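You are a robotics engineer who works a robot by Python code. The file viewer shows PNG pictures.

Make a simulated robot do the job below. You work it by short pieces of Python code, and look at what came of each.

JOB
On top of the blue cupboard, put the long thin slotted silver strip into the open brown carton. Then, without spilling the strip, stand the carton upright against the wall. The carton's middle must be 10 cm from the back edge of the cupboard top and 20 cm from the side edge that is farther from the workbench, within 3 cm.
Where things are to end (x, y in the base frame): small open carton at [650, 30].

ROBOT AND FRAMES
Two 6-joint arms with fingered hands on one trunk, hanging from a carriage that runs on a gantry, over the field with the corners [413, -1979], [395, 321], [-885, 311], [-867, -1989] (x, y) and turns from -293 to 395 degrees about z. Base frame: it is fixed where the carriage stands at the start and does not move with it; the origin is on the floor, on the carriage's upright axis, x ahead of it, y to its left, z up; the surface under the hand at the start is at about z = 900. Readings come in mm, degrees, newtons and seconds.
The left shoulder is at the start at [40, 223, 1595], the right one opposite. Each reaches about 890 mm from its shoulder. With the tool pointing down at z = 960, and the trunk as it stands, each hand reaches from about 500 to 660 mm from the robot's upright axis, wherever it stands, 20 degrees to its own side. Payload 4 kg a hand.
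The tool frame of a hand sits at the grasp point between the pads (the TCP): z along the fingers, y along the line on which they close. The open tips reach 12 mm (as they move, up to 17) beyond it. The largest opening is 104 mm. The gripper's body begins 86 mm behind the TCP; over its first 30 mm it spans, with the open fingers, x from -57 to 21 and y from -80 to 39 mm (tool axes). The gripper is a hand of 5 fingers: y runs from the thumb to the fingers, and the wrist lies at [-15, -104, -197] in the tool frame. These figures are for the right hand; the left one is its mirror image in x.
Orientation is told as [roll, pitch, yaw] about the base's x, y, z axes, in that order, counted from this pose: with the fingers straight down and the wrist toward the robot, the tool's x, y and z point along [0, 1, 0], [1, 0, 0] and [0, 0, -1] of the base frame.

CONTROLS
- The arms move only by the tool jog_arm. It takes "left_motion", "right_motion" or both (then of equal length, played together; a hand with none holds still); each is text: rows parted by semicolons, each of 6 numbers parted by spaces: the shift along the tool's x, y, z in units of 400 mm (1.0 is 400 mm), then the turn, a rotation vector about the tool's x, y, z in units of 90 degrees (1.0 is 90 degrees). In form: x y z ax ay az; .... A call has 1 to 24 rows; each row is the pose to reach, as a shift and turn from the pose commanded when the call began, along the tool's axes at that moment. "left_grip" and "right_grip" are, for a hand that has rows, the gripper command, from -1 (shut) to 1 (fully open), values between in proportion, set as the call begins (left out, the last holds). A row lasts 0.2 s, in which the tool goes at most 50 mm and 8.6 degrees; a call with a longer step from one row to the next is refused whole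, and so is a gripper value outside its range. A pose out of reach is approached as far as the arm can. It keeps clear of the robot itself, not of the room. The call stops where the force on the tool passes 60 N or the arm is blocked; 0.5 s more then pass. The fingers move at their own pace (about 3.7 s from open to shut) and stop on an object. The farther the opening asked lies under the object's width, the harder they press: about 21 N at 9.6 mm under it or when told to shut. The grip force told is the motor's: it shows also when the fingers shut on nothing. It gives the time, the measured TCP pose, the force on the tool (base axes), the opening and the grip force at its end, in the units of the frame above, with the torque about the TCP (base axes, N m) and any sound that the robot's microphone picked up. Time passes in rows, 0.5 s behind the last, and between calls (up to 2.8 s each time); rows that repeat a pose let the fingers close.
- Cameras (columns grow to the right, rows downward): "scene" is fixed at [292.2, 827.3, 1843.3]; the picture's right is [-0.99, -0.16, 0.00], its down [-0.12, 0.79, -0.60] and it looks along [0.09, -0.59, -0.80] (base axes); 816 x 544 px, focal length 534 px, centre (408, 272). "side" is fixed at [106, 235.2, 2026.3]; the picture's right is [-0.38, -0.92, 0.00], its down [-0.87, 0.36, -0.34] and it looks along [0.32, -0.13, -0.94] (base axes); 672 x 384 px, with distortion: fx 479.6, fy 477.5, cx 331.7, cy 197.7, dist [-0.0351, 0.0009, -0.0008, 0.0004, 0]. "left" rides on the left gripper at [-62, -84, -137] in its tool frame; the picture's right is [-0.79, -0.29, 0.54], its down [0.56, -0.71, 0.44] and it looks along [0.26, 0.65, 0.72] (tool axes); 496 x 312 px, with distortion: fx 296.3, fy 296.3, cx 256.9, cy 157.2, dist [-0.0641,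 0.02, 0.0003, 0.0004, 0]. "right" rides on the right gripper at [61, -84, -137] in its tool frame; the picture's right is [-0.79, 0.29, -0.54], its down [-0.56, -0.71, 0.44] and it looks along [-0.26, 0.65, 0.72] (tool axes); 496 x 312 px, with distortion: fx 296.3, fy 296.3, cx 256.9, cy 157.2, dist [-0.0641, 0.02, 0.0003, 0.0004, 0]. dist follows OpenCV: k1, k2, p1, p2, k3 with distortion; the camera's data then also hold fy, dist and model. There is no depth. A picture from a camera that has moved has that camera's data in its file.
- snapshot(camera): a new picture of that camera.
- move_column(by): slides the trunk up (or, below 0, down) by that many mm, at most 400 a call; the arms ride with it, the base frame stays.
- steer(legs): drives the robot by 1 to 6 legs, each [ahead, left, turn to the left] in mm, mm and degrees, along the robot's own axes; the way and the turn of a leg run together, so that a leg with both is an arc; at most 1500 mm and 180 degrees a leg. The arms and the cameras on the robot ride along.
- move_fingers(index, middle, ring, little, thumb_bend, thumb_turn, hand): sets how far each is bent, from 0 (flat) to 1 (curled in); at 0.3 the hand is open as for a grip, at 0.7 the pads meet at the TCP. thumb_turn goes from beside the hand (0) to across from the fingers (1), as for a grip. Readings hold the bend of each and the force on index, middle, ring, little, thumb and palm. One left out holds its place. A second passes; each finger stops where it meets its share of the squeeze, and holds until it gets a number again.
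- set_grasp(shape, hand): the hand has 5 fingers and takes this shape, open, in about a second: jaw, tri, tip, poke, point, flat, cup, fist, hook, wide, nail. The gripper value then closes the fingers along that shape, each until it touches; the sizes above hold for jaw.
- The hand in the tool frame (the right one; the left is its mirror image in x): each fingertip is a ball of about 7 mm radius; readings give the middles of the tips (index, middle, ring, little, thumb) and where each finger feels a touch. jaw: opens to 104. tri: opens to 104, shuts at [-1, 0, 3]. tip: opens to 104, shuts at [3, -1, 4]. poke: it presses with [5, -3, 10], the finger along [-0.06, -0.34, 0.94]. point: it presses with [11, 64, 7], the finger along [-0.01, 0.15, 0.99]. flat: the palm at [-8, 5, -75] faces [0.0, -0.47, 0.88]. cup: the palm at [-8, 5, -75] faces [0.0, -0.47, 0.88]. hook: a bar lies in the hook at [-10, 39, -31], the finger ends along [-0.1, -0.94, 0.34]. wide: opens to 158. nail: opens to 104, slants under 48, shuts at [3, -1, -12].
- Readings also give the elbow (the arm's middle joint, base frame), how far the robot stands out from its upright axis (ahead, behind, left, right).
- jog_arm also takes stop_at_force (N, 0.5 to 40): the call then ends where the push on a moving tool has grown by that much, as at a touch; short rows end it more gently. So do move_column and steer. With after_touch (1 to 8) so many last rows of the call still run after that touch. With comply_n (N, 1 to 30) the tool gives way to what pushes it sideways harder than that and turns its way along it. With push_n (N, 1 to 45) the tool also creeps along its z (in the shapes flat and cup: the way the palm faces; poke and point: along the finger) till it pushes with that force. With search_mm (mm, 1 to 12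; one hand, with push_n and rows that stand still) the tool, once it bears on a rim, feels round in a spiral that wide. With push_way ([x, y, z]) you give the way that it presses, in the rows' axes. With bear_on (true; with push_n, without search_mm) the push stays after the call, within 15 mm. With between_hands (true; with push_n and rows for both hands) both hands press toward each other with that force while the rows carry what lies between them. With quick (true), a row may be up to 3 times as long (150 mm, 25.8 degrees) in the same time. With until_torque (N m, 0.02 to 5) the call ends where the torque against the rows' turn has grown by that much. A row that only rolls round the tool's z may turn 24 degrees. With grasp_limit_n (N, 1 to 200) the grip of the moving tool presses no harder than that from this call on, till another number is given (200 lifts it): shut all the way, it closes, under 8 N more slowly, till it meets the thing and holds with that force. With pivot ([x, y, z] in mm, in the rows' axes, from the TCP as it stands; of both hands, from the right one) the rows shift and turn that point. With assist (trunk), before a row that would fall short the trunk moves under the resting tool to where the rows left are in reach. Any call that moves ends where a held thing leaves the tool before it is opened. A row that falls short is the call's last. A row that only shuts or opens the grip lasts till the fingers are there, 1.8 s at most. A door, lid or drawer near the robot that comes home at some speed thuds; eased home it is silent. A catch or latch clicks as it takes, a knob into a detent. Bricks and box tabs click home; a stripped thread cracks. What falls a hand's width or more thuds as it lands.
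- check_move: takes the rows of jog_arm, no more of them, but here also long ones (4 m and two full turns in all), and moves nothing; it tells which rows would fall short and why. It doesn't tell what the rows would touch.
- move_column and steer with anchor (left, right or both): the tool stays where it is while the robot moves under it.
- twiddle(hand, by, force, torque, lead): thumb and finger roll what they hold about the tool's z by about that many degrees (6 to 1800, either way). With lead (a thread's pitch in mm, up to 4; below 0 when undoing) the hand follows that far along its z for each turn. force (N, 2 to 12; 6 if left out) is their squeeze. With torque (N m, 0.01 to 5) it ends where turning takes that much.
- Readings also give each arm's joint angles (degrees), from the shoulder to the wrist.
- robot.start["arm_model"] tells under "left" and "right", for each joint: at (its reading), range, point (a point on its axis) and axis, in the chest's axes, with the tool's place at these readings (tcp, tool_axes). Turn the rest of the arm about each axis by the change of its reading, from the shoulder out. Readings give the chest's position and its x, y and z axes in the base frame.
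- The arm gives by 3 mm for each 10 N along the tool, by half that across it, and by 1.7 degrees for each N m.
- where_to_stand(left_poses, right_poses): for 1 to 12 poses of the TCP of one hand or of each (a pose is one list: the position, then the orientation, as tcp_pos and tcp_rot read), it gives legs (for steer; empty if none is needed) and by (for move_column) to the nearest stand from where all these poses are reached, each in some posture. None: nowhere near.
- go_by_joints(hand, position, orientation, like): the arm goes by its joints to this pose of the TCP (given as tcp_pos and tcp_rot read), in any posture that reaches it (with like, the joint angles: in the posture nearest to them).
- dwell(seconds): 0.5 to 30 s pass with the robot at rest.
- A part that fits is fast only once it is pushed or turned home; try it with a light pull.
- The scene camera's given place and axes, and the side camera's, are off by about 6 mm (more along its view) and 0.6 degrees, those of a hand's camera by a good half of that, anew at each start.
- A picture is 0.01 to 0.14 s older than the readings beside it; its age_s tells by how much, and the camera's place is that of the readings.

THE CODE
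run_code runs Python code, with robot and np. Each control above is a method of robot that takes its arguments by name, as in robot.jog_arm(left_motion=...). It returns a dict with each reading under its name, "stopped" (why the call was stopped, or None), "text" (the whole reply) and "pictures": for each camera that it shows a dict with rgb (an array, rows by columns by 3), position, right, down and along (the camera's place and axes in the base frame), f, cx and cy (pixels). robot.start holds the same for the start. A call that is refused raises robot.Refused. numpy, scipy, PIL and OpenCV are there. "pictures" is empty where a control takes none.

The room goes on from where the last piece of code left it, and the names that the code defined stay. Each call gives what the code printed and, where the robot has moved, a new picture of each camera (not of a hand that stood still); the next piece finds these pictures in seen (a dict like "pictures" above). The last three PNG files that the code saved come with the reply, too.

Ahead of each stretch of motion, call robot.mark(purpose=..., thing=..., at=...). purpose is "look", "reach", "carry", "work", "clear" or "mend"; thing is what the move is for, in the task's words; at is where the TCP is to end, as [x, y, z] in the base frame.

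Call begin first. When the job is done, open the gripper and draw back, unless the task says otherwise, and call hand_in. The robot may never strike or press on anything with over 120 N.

Request:
begin()

```text
The code runs in /workdir/runs/start0.
time: 0.0
left_tcp_pos: [481.2, 304.3, 1330.1]
left_tcp_rot: [-0.1, -0.1, 0.0]
left_force: [0.2, 0.1, -0.9]
left_moment: [-0.02, -0.02, 0.01]
left_opening: 103.7
left_finger_force: 0.0
left_shape: jaw
left_bend: [0.3, 0.3, 0.3, 0.3, 0.3, 0.98]
left_finger forces: [0.0, 0.0, 0.0, 0.0, 0.0, 0.0]
left_fingertips: [[-11.0, 58.1, 2.2], [10.8, 58.3, 3.7], [31.1, 59.0, -0.1], [55.3, 54.9, -18.3], [-0.2, -58.5, 2.6]]
left_joint angles: [18.2, 11.3, 0.0, 128.5, 11.3, -109.1, 7.5]
left_elbow: [175.0, 289.4, 1284.2]
right_tcp_pos: [615.9, -92.2, 980.7]
right_tcp_rot: [0.1, 0.0, 0.0]
right_force: [-0.5, -0.4, -0.7]
right_moment: [-0.03, -0.02, -0.01]
right_opening: 103.8
right_finger_force: 0.1
right_shape: jaw
right_bend: [0.3, 0.3, 0.3, 0.3, 0.3, 0.98]
right_finger forces: [0.0, 0.0, 0.0, 0.0, 0.0, 0.0]
right_fingertips: [[10.8, 57.8, 3.9], [-8.7, 59.3, 3.9], [-31.5, 58.9, 0.1], [-55.3, 54.8, -17.2], [0.5, -58.5, 2.4]]
right_joint angles: [31.0, -15.8, 0.0, 30.0, -34.7, -28.1, 29.7]
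right_elbow: [236.6, -129.4, 1329.2]
trunk travel left (down, up): [-768.0, 32.0]
robot x, y, heading: [4.5, 0.2, 0.0]
stands out: [692.0, 94.0, 367.0, 291.0]
chest position: [0.3, 0.1, 1595.8]
chest axes: [[1.0, 0.0, 0.0], [0.0, 1.0, 0.0], [0.0, 0.0, 1.0]]
at 0 s; pictures: scene, right, left, side
```

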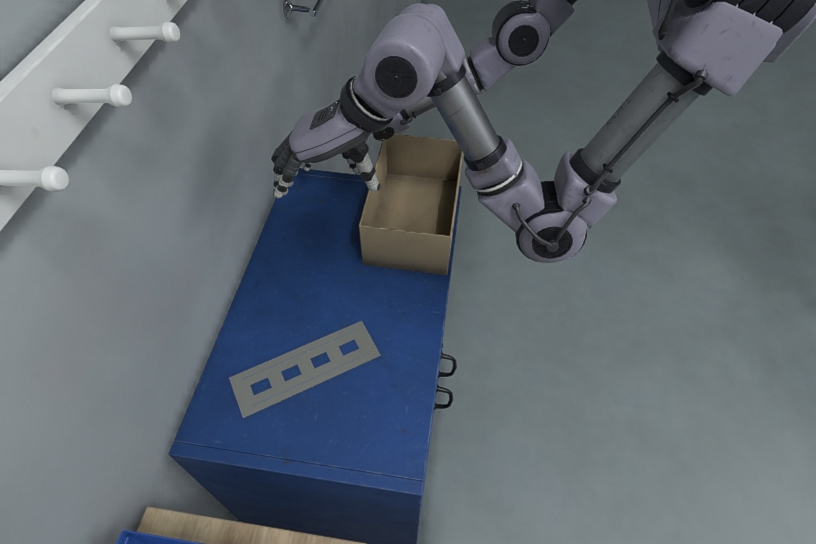

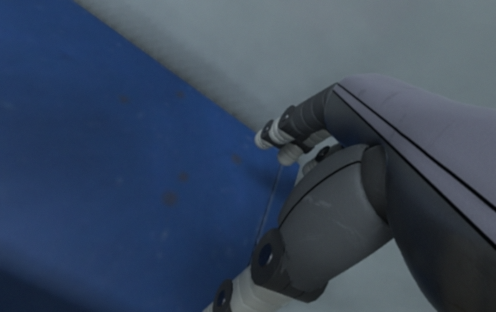

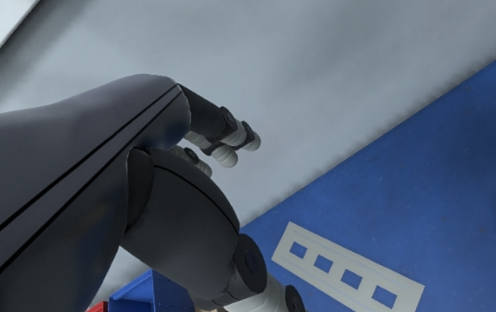

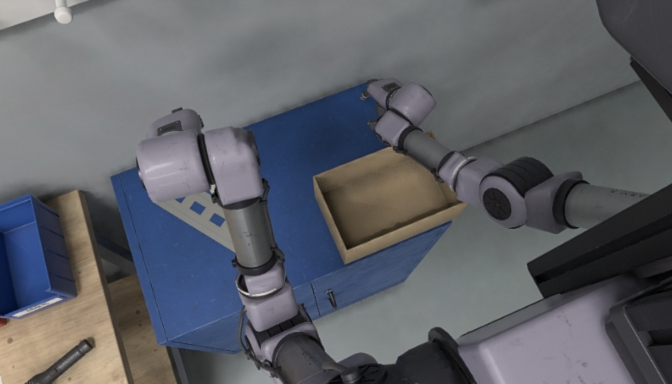

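```python
from PIL import Image
import cv2, os
print(robot.start.keys())
P=robot.start['pictures']
for k,v in P.items():
    print(k,{a:(b if a!='rgb' else b.shape) for a,b in v.items()})
    Image.fromarray(v['rgb']).save(f'{k}0.png')
def crop(pic,box,s,name):
    im=Image.fromarray(pic['rgb']).crop(box)
    im=im.resize((int(im.width*s),int(im.height*s)),Image.BICUBIC); im.save(name)
crop(P['scene'],(200,290,420,440),5,'a.png')
crop(P['scene'],(330,110,500,300),5,'b.png')
crop(P['side'],(290,110,490,290),5,'c.png')
print(robot.start['arm_model'])
```

```text
dict_keys(['stopped', 'text', 'time', 'left_tcp_pos', 'left_tcp_rot', 'left_force', 'left_moment', 'left_opening', 'left_finger_force', 'left_shape', 'left_bend', 'left_finger forces', 'left_fingertips', 'left_joint angles', 'left_elbow', 'right_tcp_pos', 'right_tcp_rot', 'right_force', 'right_moment', 'right_opening', 'right_finger_force', 'right_shape', 'right_bend', 'right_finger forces', 'right_fingertips', 'right_joint angles', 'right_elbow', 'trunk travel left (down, up)', 'robot x, y, heading', 'stands out', 'chest position', 'chest axes', 'pictures', 'arm_model'])
scene {'position': array([ 292.2,  827.3, 1843.3]), 'right': array([-0.9879, -0.1553,  0.    ]), 'down': array([-0.1244,  0.7912, -0.5987]), 'along': array([ 0.093 , -0.5914, -0.801 ]), 'f': 533.9, 'cx': 408.0, 'cy': 272.0, 'age_s': 0.023, 'rgb': (544, 816, 3)}
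right {'position': array([ 532.3,  -30.4, 1117.3]), 'right': array([ 0.2884, -0.7885,  0.5432]), 'down': array([-0.7043, -0.5591, -0.4376]), 'along': array([ 0.6487, -0.2562, -0.7166]), 'f': 296.3, 'cx': 256.9, 'cy': 157.2, 'fy': 296.3, 'dist': array([-0.0641,  0.02  ,  0.0003,  0.0004,  0.    ]), 'model': 'radial', 'age_s': 0.042, 'rgb': (312, 496, 3)}
left {'position': array([ 397.3,  241.2, 1467. ]), 'right': array([-0.2875, -0.7897, -0.5419]), 'down': array([-0.706 ,  0.5571, -0.4373]), 'along': array([ 0.6472,  0.2569, -0.7177]), 'f': 296.3, 'cx': 256.9, 'cy': 157.2, 'fy': 296.3, 'dist': array([-0.0641,  0.02  ,  0.0003,  0.0004,  0.    ]), 'model': 'radial', 'age_s': 0.03, 'rgb': (312, 496, 3)}
side {'position': array([ 106. ,  235.2, 2026.3]), 'right': array([-0.3836, -0.9235,  0.    ]), 'down': array([-0.868 ,  0.3606, -0.3415]), 'along': array([ 0.3153, -0.131 , -0.9399]), 'f': 479.6, 'cx': 331.7, 'cy': 197.7, 'fy': 477.5, 'dist': array([-0.0351,  0.0009, -0.0008,  0.0004,  0.    ]), 'model': 'radial', 'age_s': 0.034, 'rgb': (384, 672, 3)}
{'left': {'at': [18.23, 11.3, 0.0, 128.53, 11.35, -109.08, 7.51], 'range': [[-66.0, 170.0], [-23.0, 147.0], [0.0, 0.0], [2.0, 144.0], [-164.0, 164.0], [-115.0, 115.0], [-172.0, 172.0]], 'point': [[40.0, 152.3, 0.0], [40.0, 223.0, 0.0], [71.7, 243.2, -96.1], [174.3, 290.4, -311.0], [254.1, 283.0, -245.6], [376.5, 319.4, -67.5], [409.5, 319.4, -111.5]], 'axis': [[0.0, -1.0, 0.0], [0.9498, 0.0, 0.3129], [0.0, 0.0, 0.0], [0.0613, -0.9806, -0.186], [-0.5519, 0.122, -0.825], [-0.1036, -0.9916, -0.0774], [-0.6016, 0.0005, 0.7988]], 'slides': [False, False, False, False, False, False, False], 'tcp': [480.9, 304.2, -264.8], 'tool_axes': [[-0.0008, 1.0, -0.0012], [1.0, 0.0008, -0.0003], [-0.0003, -0.0012, -1.0]]}, 'right': {'at': [30.98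, -15.75, 0.0, 29.99, -34.73, -28.1, 29.7], 'range': [[-66.0, 170.0], [-23.0, 147.0], [0.0, 0.0], [2.0, 144.0], [-164.0, 164.0], [-115.0, 115.0], [-172.0, 172.0]], 'point': [[40.0, -152.4, 0.0], [40.0, -223.0, 0.0], [91.1, -195.0, -85.2], [236.4, -129.6, -268.3], [306.2, -102.2, -339.5], [511.2, -107.2, -417.0], [544.3, -107.1, -460.9]], 'axis': [[0.0, -1.0, 0.0], [-0.8573, 0.0, -0.5148], [0.0, 0.0, 0.0], [0.1398, -0.9624, -0.2327], [0.8576, 0.2351, -0.4573], [0.3968, -0.8683, 0.2978], [0.6024, 0.0016, -0.7982]], 'slides': [False, False, False, False, False, False, False], 'tcp': [615.8, -91.8, -614.1], 'tool_axes': [[-0.0016, 1.0, 0.0008], [1.0, 0.0016, 0.0008], [0.0008, 0.0008, -1.0]]}}
at 0 s; pictures: a.png, b.png, c.png
```

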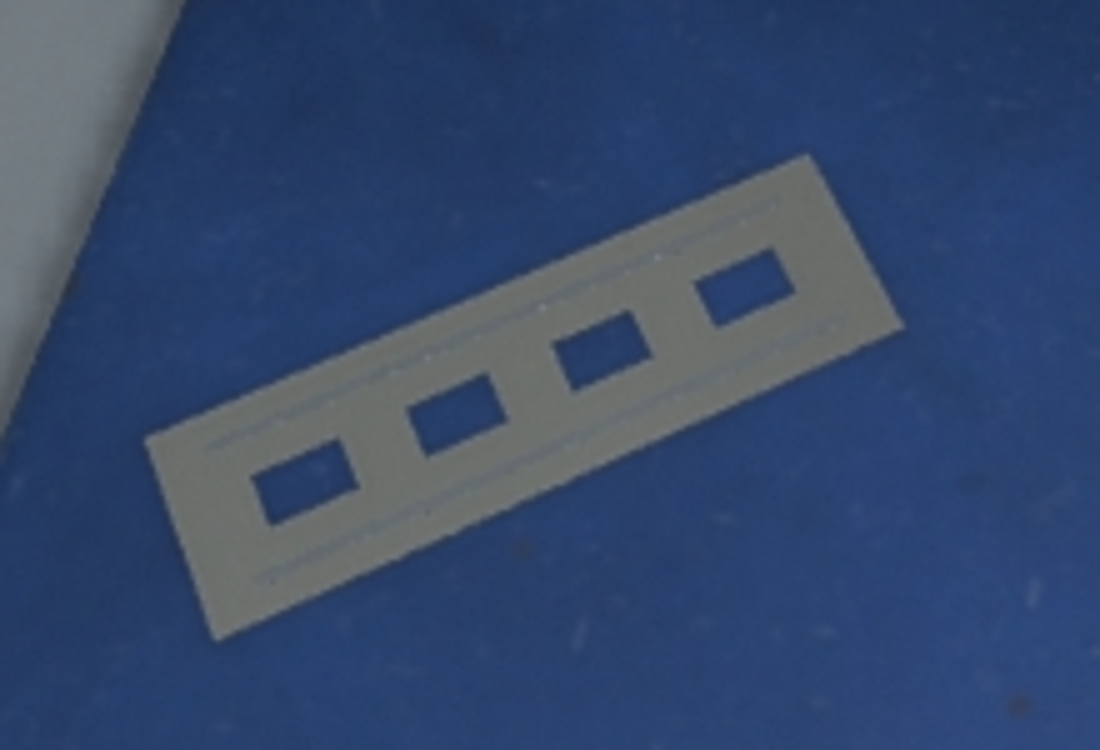

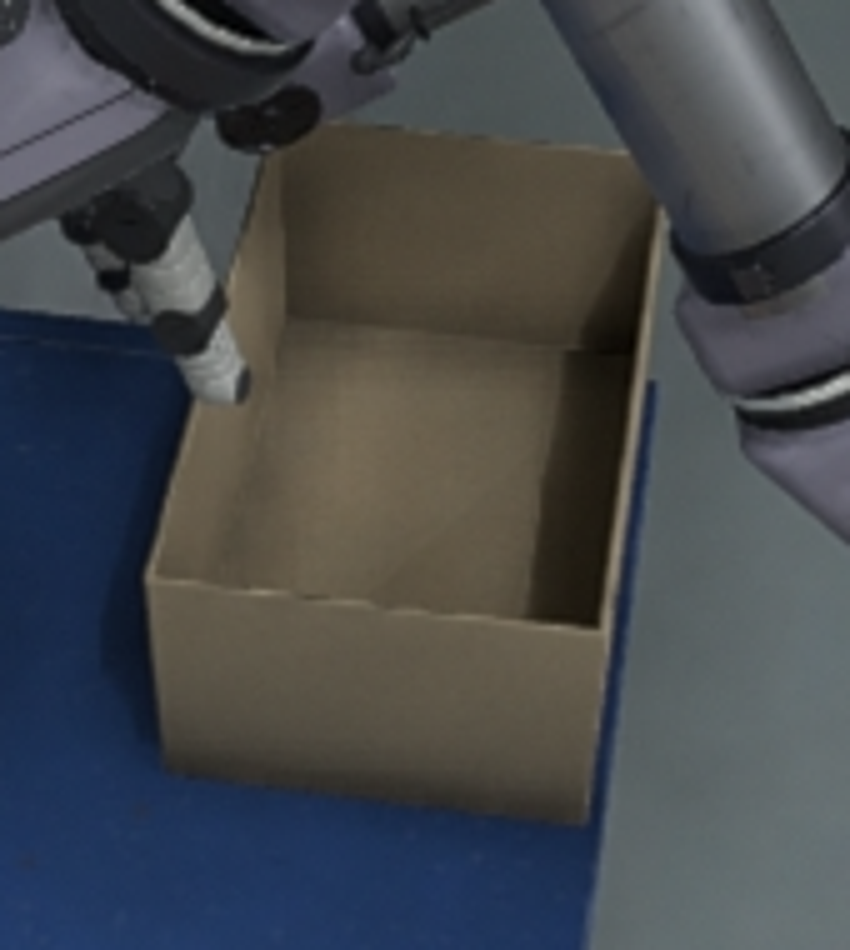

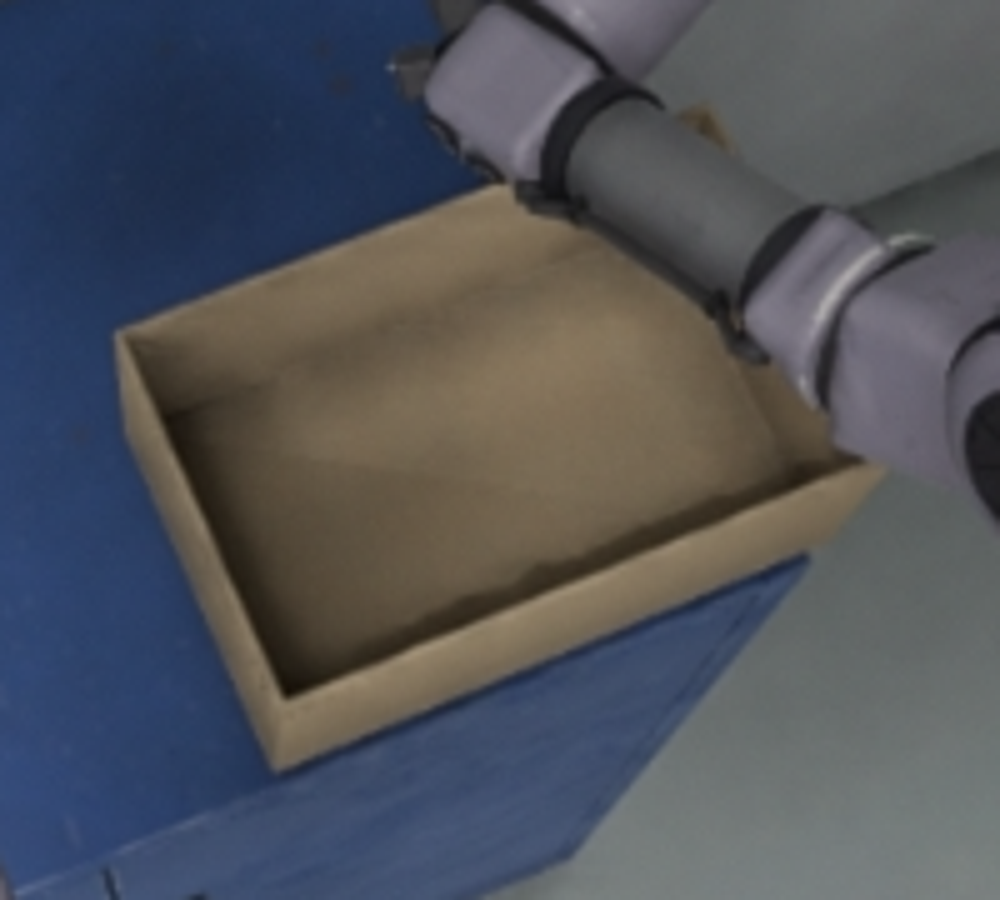

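```python
from scipy.spatial.transform import Rotation as Rot
np.set_printoptions(precision=1,suppress=True,linewidth=150)
def ray(p,u,v):
    fx=p['f']; fy=p.get('fy',fx)
    if 'dist' in p:
        K=np.array([[fx,0,p['cx']],[0,fy,p['cy']],[0,0,1.]])
        x,y=cv2.undistortPoints(np.array([[[u,v]]],float),K,np.array(p['dist'],float))[0,0]
    else: x,y=(u-p['cx'])/fx,(v-p['cy'])/fy
    d=x*p['right']+y*p['down']+p['along']
    return np.array(p['position'],float),d/np.linalg.norm(d)
def onz(p,u,v,z):
    o,d=ray(p,u,v); return o+d*(z-o[2])/d[2]
def proj(p,X):
    X=np.atleast_2d(X)-p['position']
    c=np.stack([X@p['right'],X@p['down'],X@p['along']],1)
    fx=p['f']; fy=p.get('fy',fx)
    K=np.array([[fx,0,p['cx']],[0,fy,p['cy']],[0,0,1.]])
    return cv2.projectPoints(c,np.zeros(3),np.zeros(3),K,np.array(p.get('dist',np.zeros(5)),float))[0][:,0]
def tri(*obs):
    A=np.zeros((3,3));b=np.zeros(3);R=[]
    for p,u,v in obs:
        o,d=ray(p,u,v);M=np.eye(3)-np.outer(d,d);A+=M;b+=M@o;R.append((o,M))
    X=np.linalg.solve(A,b)
    return X,[round(float(np.linalg.norm(M@(X-o))),1) for o,M in R]
sc,sd,L0,R0=P['scene'],P['side'],P['left'],P['right']
def A(x,y): return (200+x/5-.5,290+y/5-.5)
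def B(x,y): return (330+x/5-.5,110+y/5-.5)
def C(x,y): return (290+x/5-.5,110+y/5-.5)
print('strip')
for q in [(145,440),(808,153),(905,326),(217,642)]: print(onz(sc,*A(*q),900))
print('carton rim')
print(tri((sc,*B(148,577)),(sd,*C(117,332))))
print(tri((sc,*B(607,630)),(sd,*C(285,702))))
print(tri((sc,*B(587,824)),(sd,*C(277,772))))
print(tri((sc,*B(167,770)),(sd,*C(126,432))))
print('cupboard corner',tri((sc,*B(655,383)),(sd,*C(808,556))))
print(tri((sc,169,453),(sd,111,176)))
print(tri((sc,423,494),(sd,159,344)))
crop(P['left'],(250,200,450,312),5,'a.png')
crop(P['side'],(90,140,290,360),4,'b.png')
crop(P['scene'],(140,400,480,544),3,'c.png')
```

```text
strip
[703.2 434.5 900. ]
[478.2 268.5 900. ]
[423.7 340.9 900. ]
[648.6 507.4 900. ]
carton rim
(array([ 507.6,  114.3, 1019.5]), [1.3, 1.3])
(array([ 318.6,  112. , 1018.3]), [2.5, 2.5])
(array([317.7, 112.6, 885.6]), [1.2, 1.2])
(array([507.9, 114.6, 889. ]), [0.6, 0.6])
cupboard corner (array([ 316.2, -175.7,  881.5]), [2.5, 2.5])
(array([766.1, 583.7, 879.8]), [0.7, 0.7])
(array([307.2, 582. , 881.4]), [2.8, 2.8])
at 0 s; pictures: a.png, b.png, c.png
```

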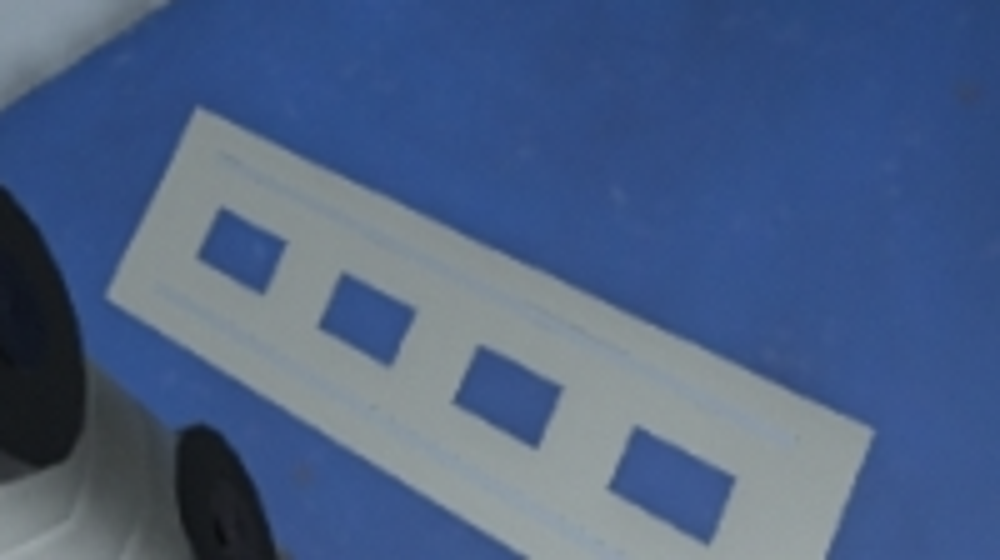

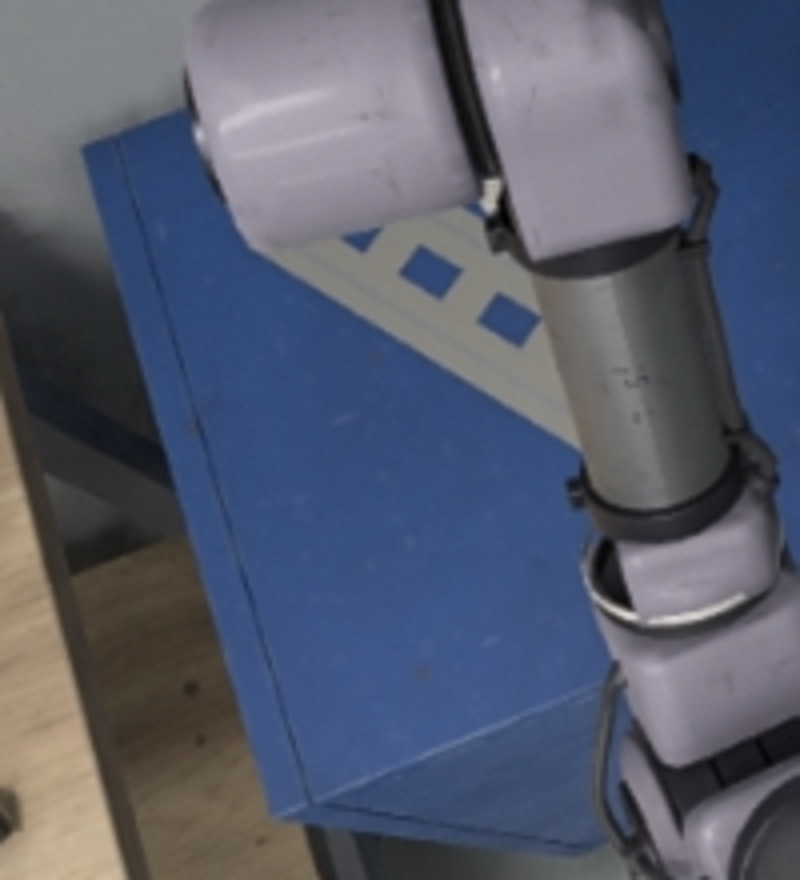

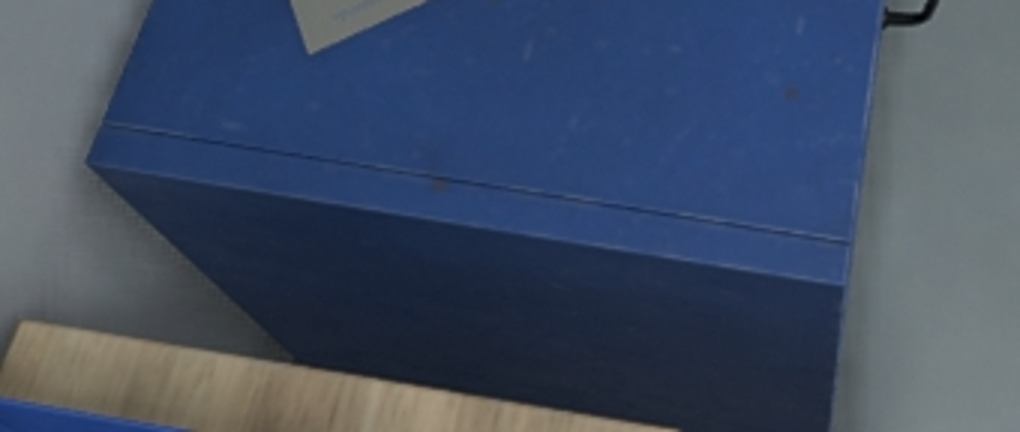

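```python
def avg(cam,n=6):
    ps=[robot.snapshot(camera=cam)['pictures'][cam] for _ in range(n)]
    p=dict(ps[-1]); p['rgb']=np.clip(np.mean([q['rgb'].astype(float) for q in ps],0),0,255).astype(np.uint8); p['frgb']=np.mean([q['rgb'].astype(float) for q in ps],0); return p
S0={c:avg(c) for c in ['scene','side','left','right']}
def crop(pic,box,s,name,gain=1.0,marks=None):
    im=Image.fromarray(np.clip(pic.get('frgb',pic['rgb']).astype(float)*gain,0,255).astype(np.uint8)).crop(box)
    im=im.resize((int(im.width*s),int(im.height*s)),Image.BICUBIC)
    a=np.array(im)
    if marks is not None:
        for u,v in marks:
            cv2.drawMarker(a,(int(round((u+.5-box[0])*s)),int(round((v+.5-box[1])*s))),(255,0,0),cv2.MARKER_CROSS,10,1)
    Image.fromarray(a).save(name)
R_0=np.array([[0,1,0],[1,0,0],[0,0,-1.]]).T
def Rof(rpy): return Rot.from_euler('xyz',rpy,degrees=True).as_matrix()@R_0
def tips(r,h): return np.array(r[h+'_tcp_pos'])+np.array(r[h+'_fingertips'])@Rof(r[h+'_tcp_rot']).T
st=robot.start
T=np.vstack([tips(st,'left'),tips(st,'right')])
crop(S0['scene'],(260,120,400,220),7,'a.png',1.4,proj(sc,T))
crop(S0['right'],(0,0,496,312),2.2,'b.png',1.8,proj(R0,T[5:]))
crop(S0['side'],(310,60,450,170),7,'c.png',1.4,proj(sd,T[5:]))
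```

```text
at 0 s; pictures: a.png, b.png, c.png
```

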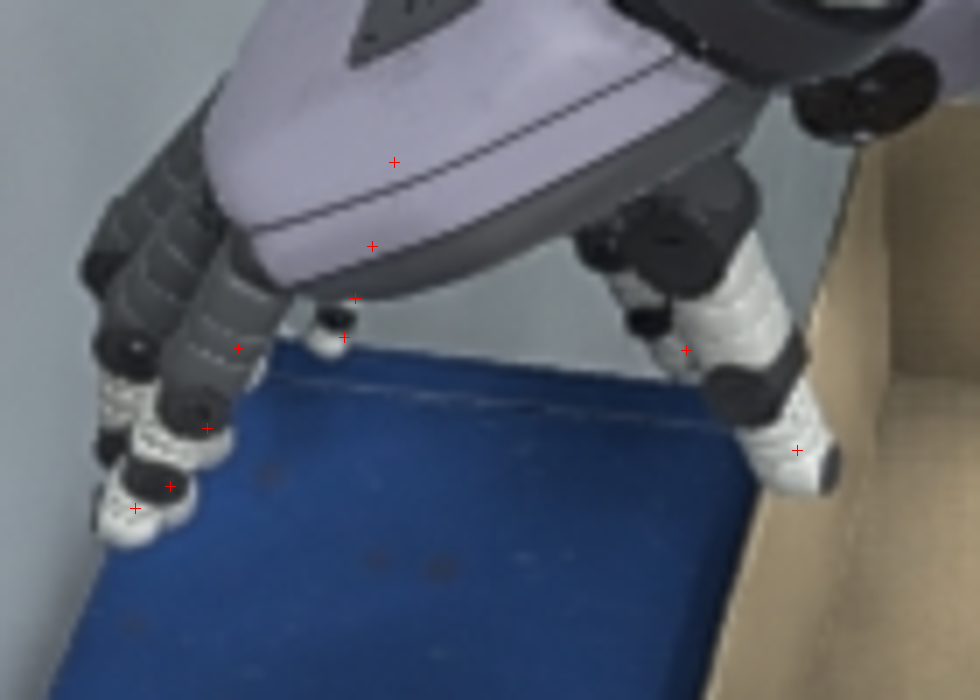

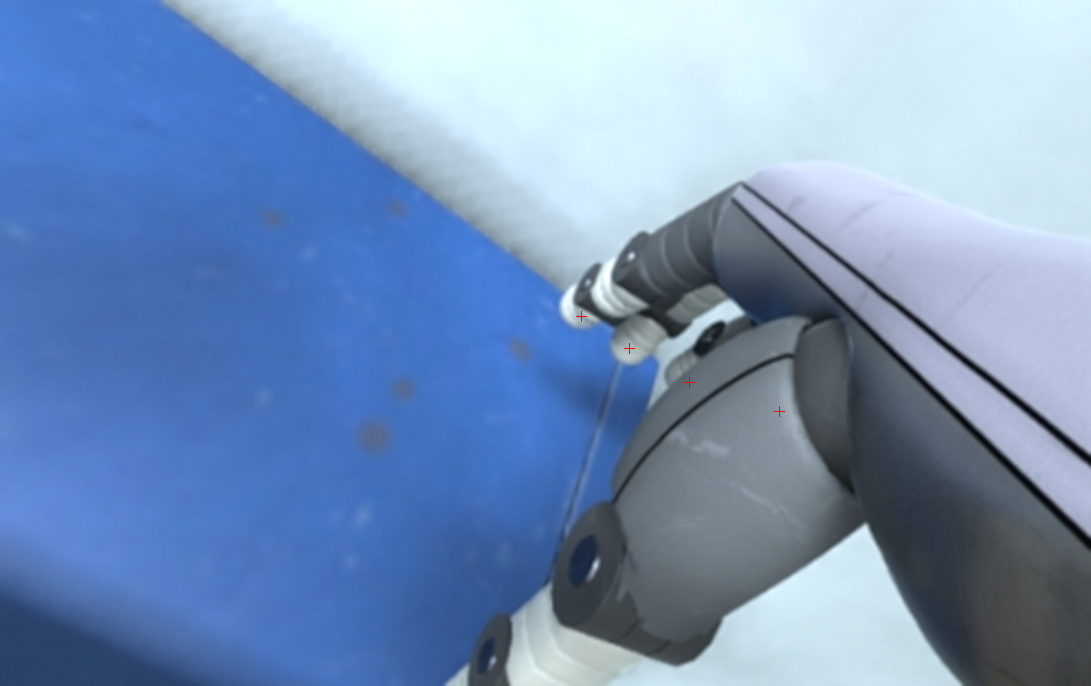

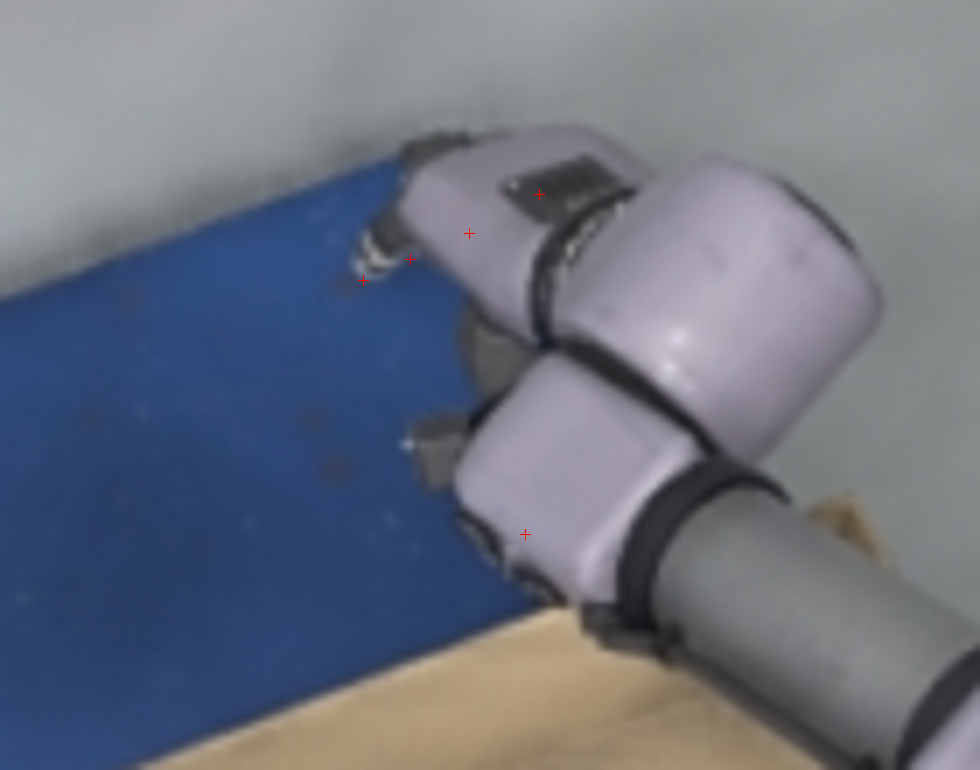

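```python
from scipy.optimize import least_squares
from scipy import ndimage as ndi
def holes(p,box):
    a=p.get('frgb',p['rgb']).astype(float)[box[1]:box[3],box[0]:box[2]]
    s=(a[...,2]-a[...,0])
    th=(np.percentile(s,5)+np.percentile(s,80))/2
    lab,n=ndi.label(s>th); out=[]
    for i in range(1,n+1):
        m=lab==i
        if 30<m.sum()<0.1*m.size:
            md=ndi.binary_dilation(m,iterations=2)
            lo=np.percentile(s,5);hi=np.median(s[m]); w=np.clip((s-lo)/(hi-lo),0,1)*md; w[w<.15]=0
            c=ndi.center_of_mass(w); out.append((round(c[1]+box[0],2),round(c[0]+box[1],2),int(m.sum())))
    return sorted(out)
hs=holes(S0['scene'],(232,315,385,420)); hl=holes(S0['left'],(275,225,430,312)); hd=holes(S0['side'],(165,196,228,245))
print(hs,hl,hd,sep='\n')
```

```text
[(np.float64(260.49), np.float64(386.01), 191), (np.float64(290.86), np.float64(372.6), 174), (np.float64(319.9), np.float64(359.83), 164), (np.float64(348.38), np.float64(347.2), 165)]
[(np.float64(278.81), np.float64(233.22), 164), (np.float64(298.1), np.float64(249.69), 169), (np.float64(308.99), np.float64(292.61), 1289), (np.float64(323.06), np.float64(263.37), 197), (np.float64(351.2), np.float64(278.73), 235), (np.float64(384.05), np.float64(296.53), 314)]
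[(np.float64(197.25), np.float64(207.64), 111), (np.float64(216.86), np.float64(219.53), 113)]
at 0 s; pictures: none, as the robot has not moved
```

```python
def Z(box,s): return lambda x,y:(box[0]+x/s-.5,box[1]+y/s-.5)
a2=Z((260,120),7); r2=Z((0,0),2.2); c2=Z((310,60),7); l1=Z((250,200),5); b1=Z((90,140),4); c1=Z((140,400),3)
flat={ # points on top plane
'h1':{'scene':(260.49,386.01),'left':(298.1,249.69)},
'h2':{'scene':(290.86,372.6),'left':(323.06,263.37),'side':(197.25,207.64)},
'h3':{'scene':(319.9,359.83),'left':(351.2,278.73),'side':(216.86,219.53)},
'h4':{'scene':(348.38,347.2),'left':(384.05,296.53)},
's1':{'scene':A(145,440),'left':l1(198,106)},
's2':{'scene':A(808,153),'left':l1(877,431)},
's3':{'scene':A(905,326)},
's4':{'scene':A(217,642),'left':l1(106,297)},
'r1':{'scene':a2(441,567),'right':r2(374,437),'side':c2(337,467)},
'r2':{'scene':a2(378,561),'right':r2(403,389),'side':c2(312,418)},
'r3':{'scene':a2(272,473),'right':r2(520,349),'side':c2(346,285)},
'r4':{'scene':a2(134,625),'right':r2(397,208),'side':c2(132,297)},
'r5':{'right':r2(273,218),'side':c2(90,418)},
'cFR':{'scene':B(655,383),'side':C(808,556)},
'cBL':{'scene':c1(86,162),'side':b1(82,148)},
'cFL':{'scene':c1(843,286),'side':b1(273,818)},
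'b1':{'scene':B(587,824),'side':C(277,772)},
'b2':{'scene':B(167,770),'side':C(126,432)},
}
free={'k1':{'scene':B(148,577),'side':C(117,332)},'k2':{'scene':B(607,630),'side':C(285,702)}}
known=[(T[2],'scene',a2(128,520)),(T[4],'scene',a2(797,463)),(T[5],'scene',a2(328,342)),(T[6],'right',r2(630,344)),(T[5],'right',r2(580,310))]
cams=['scene','side','left','right']
def adj(p,d):
    q=dict(p);M=Rot.from_rotvec(np.radians(d[3:])).as_matrix()
    q['position']=p['position']+d[:3]
    for k in['right','down','along']: q[k]=M@p[k]
    return q
def unpack(x):
    cs={c:adj(P[c],x[6*i:6*i+6]) for i,c in enumerate(cams)}
    z=x[24];pts={};k=25
    for n in flat: pts[n]=np.array([x[k],x[k+1],z]);k+=2
    for n in free: pts[n]=x[k:k+3];k+=3
    return cs,z,pts
def res(x):
    cs,z,pts=unpack(x);r=[]
    for i,c in enumerate(cams):
        s=1 if i<2 else .55
        r+=list(x[6*i:6*i+3]/(5*s))+list(x[6*i+3:6*i+6]/(.4*s))
    for n,o in {**flat,**free}.items():
        for c,uv in o.items(): r+=list((proj(cs[c],pts[n])[0]-uv)/(.25 if n[0]=='h' else .5))
    for X,c,uv in known: r+=list((proj(cs[c],X)[0]-uv)/1.2)
    return np.array(r)
x0=[0]*24+[900]
for n,o in flat.items():
    c=list(o)[0];x0+=list(onz(P[c],*o[c],900)[:2])
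x0+=[507,114,1020,318,112,1020]
sol=least_squares(res,x0); cs,zt,pts=unpack(sol.x)
cov=np.linalg.inv(sol.jac.T@sol.jac);sg=np.sqrt(np.diag(cov))
print(sol.cost,zt,sg[24:31]);print(np.round(sol.x[:24].reshape(4,6),2))
for n,v in pts.items():print(n,v)
```

```text
16.058891729499607 903.5054728504246 [2.2 1.8 1.5 1.6 1.4 1.5 1.3]
[[ 0.  -7.2 -0.3 -0.   0.3  0.1]
 [-1.8 -0.9 -2.9  0.3  0.1  0. ]
 [ 0.3  1.9 -1.4  0.1  0.1 -0. ]
 [-1.9 -0.7  0.3 -0.   0.  -0. ]]
h1 [629.7 437.5 903.5]
h2 [581.1 401.5 903.5]
h3 [533.1 365.9 903.5]
h4 [484.5 329.6 903.5]
s1 [695.9 430.5 903.5]
s2 [472.5 264.1 903.5]
s3 [418.4 335.9 903.5]
s4 [641.7 502.6 903.5]
r1 [636.5 -54.  903.5]
r2 [659.2 -54.1 903.5]
r3 [707.5 -88.6 903.5]
r4 [733.5 -11.5 903.5]
r5 [691.3  21.7 903.5]
cFR [ 309.9 -160.6  903.5]
cBL [748.1 584.8 903.5]
cFL [303.  582.7 903.5]
b1 [311.6 119.5 903.5]
b2 [498.9 120.8 903.5]
k1 [ 498.8  120.8 1033. ]
k2 [ 312.9  118.4 1033.2]
at 0 s; pictures: none, as the robot has not moved
```

```python
DEL={c:sol.x[6*i:6*i+6].copy() for i,c in enumerate(cams)}
def ortho(p,c,ang,z,w,h,s,gain=1.3,grid=None):
    u=np.array([np.cos(np.radians(ang)),np.sin(np.radians(ang)),0]);v=np.array([u[1],-u[0],0])
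    xs=(np.arange(int(w*s))+.5)/s-w/2;ys=(np.arange(int(h*s))+.5)/s-h/2
    X=np.array([c[0],c[1],z])+xs[None,:,None]*u+ys[:,None,None]*v
    uv=proj(p,X.reshape(-1,3)).reshape(len(ys),len(xs),2).astype(np.float32)
    im=cv2.remap(p.get('frgb',p['rgb']).astype(np.float32),uv[...,0],uv[...,1],cv2.INTER_CUBIC)
    im=np.clip(im*gain,0,255).astype(np.uint8)
    if grid:
        for gx in np.arange(-(w//2//grid)*grid,w/2,grid):
            for gy in np.arange(-(h//2//grid)*grid,h/2,grid):
                cv2.circle(im,(int((gx+w/2)*s),int((gy+h/2)*s)),3 if gx==0 and gy==0 else 1,(255,0,0),-1)
    return im
ims=[ortho(adj(S0[c],DEL[c]),(557.1,383.7),36.6,903.5,320,120,3,grid=10) for c in['scene','left']]
Image.fromarray(np.vstack(ims)).save('a.png')
ims=[ortho(adj(S0[c],DEL[c]),(405,-30),-90,1033,360,220,2.5,grid=10) for c in['scene','side']]
Image.fromarray(np.vstack(ims)).save('b.png')
for nm,kw in [('L+90',dict(left_poses=[[557,384,900,0,0,36.6],[557,384,1080,0,0,36.6],[405,-30,1080,0,0,90],[405,-30,900,0,0,90]])),
 ('L-90',dict(left_poses=[[557,384,900,0,0,36.6],[557,384,1080,0,0,36.6],[405,-30,1080,0,0,-90],[405,-30,900,0,0,-90]])),
 ('R+90',dict(right_poses=[[557,384,900,0,0,36.6],[557,384,1080,0,0,36.6],[405,-30,1080,0,0,90],[405,-30,900,0,0,90]])),
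 ('Lpick',dict(left_poses=[[557,384,890,0,0,36.6],[557,384,1080,0,0,36.6]])),
 ('Lcross',dict(left_poses=[[557,384,890,0,0,-53.4],[557,384,1080,0,0,-53.4],[405,-30,1080,0,0,0],[405,-30,900,0,0,0]])),
 ('Rpick',dict(right_poses=[[557,384,890,0,0,36.6],[557,384,1080,0,0,36.6]]))]:
    r=robot.where_to_stand(**kw);print(nm,r['text'] if r else r)
```

```text
L+90 legs: None
by: None
L-90 legs: [[0.0, 0.0, -15.0]]
by: -200.0
R+90 legs: None
by: None
Lpick legs: []
by: -200.0
Lcross legs: None
by: None
Rpick legs: [[0.0, 0.0, 60.0]]
by: -300.0
at 0 s; pictures: scene, side, a.png, b.png
```

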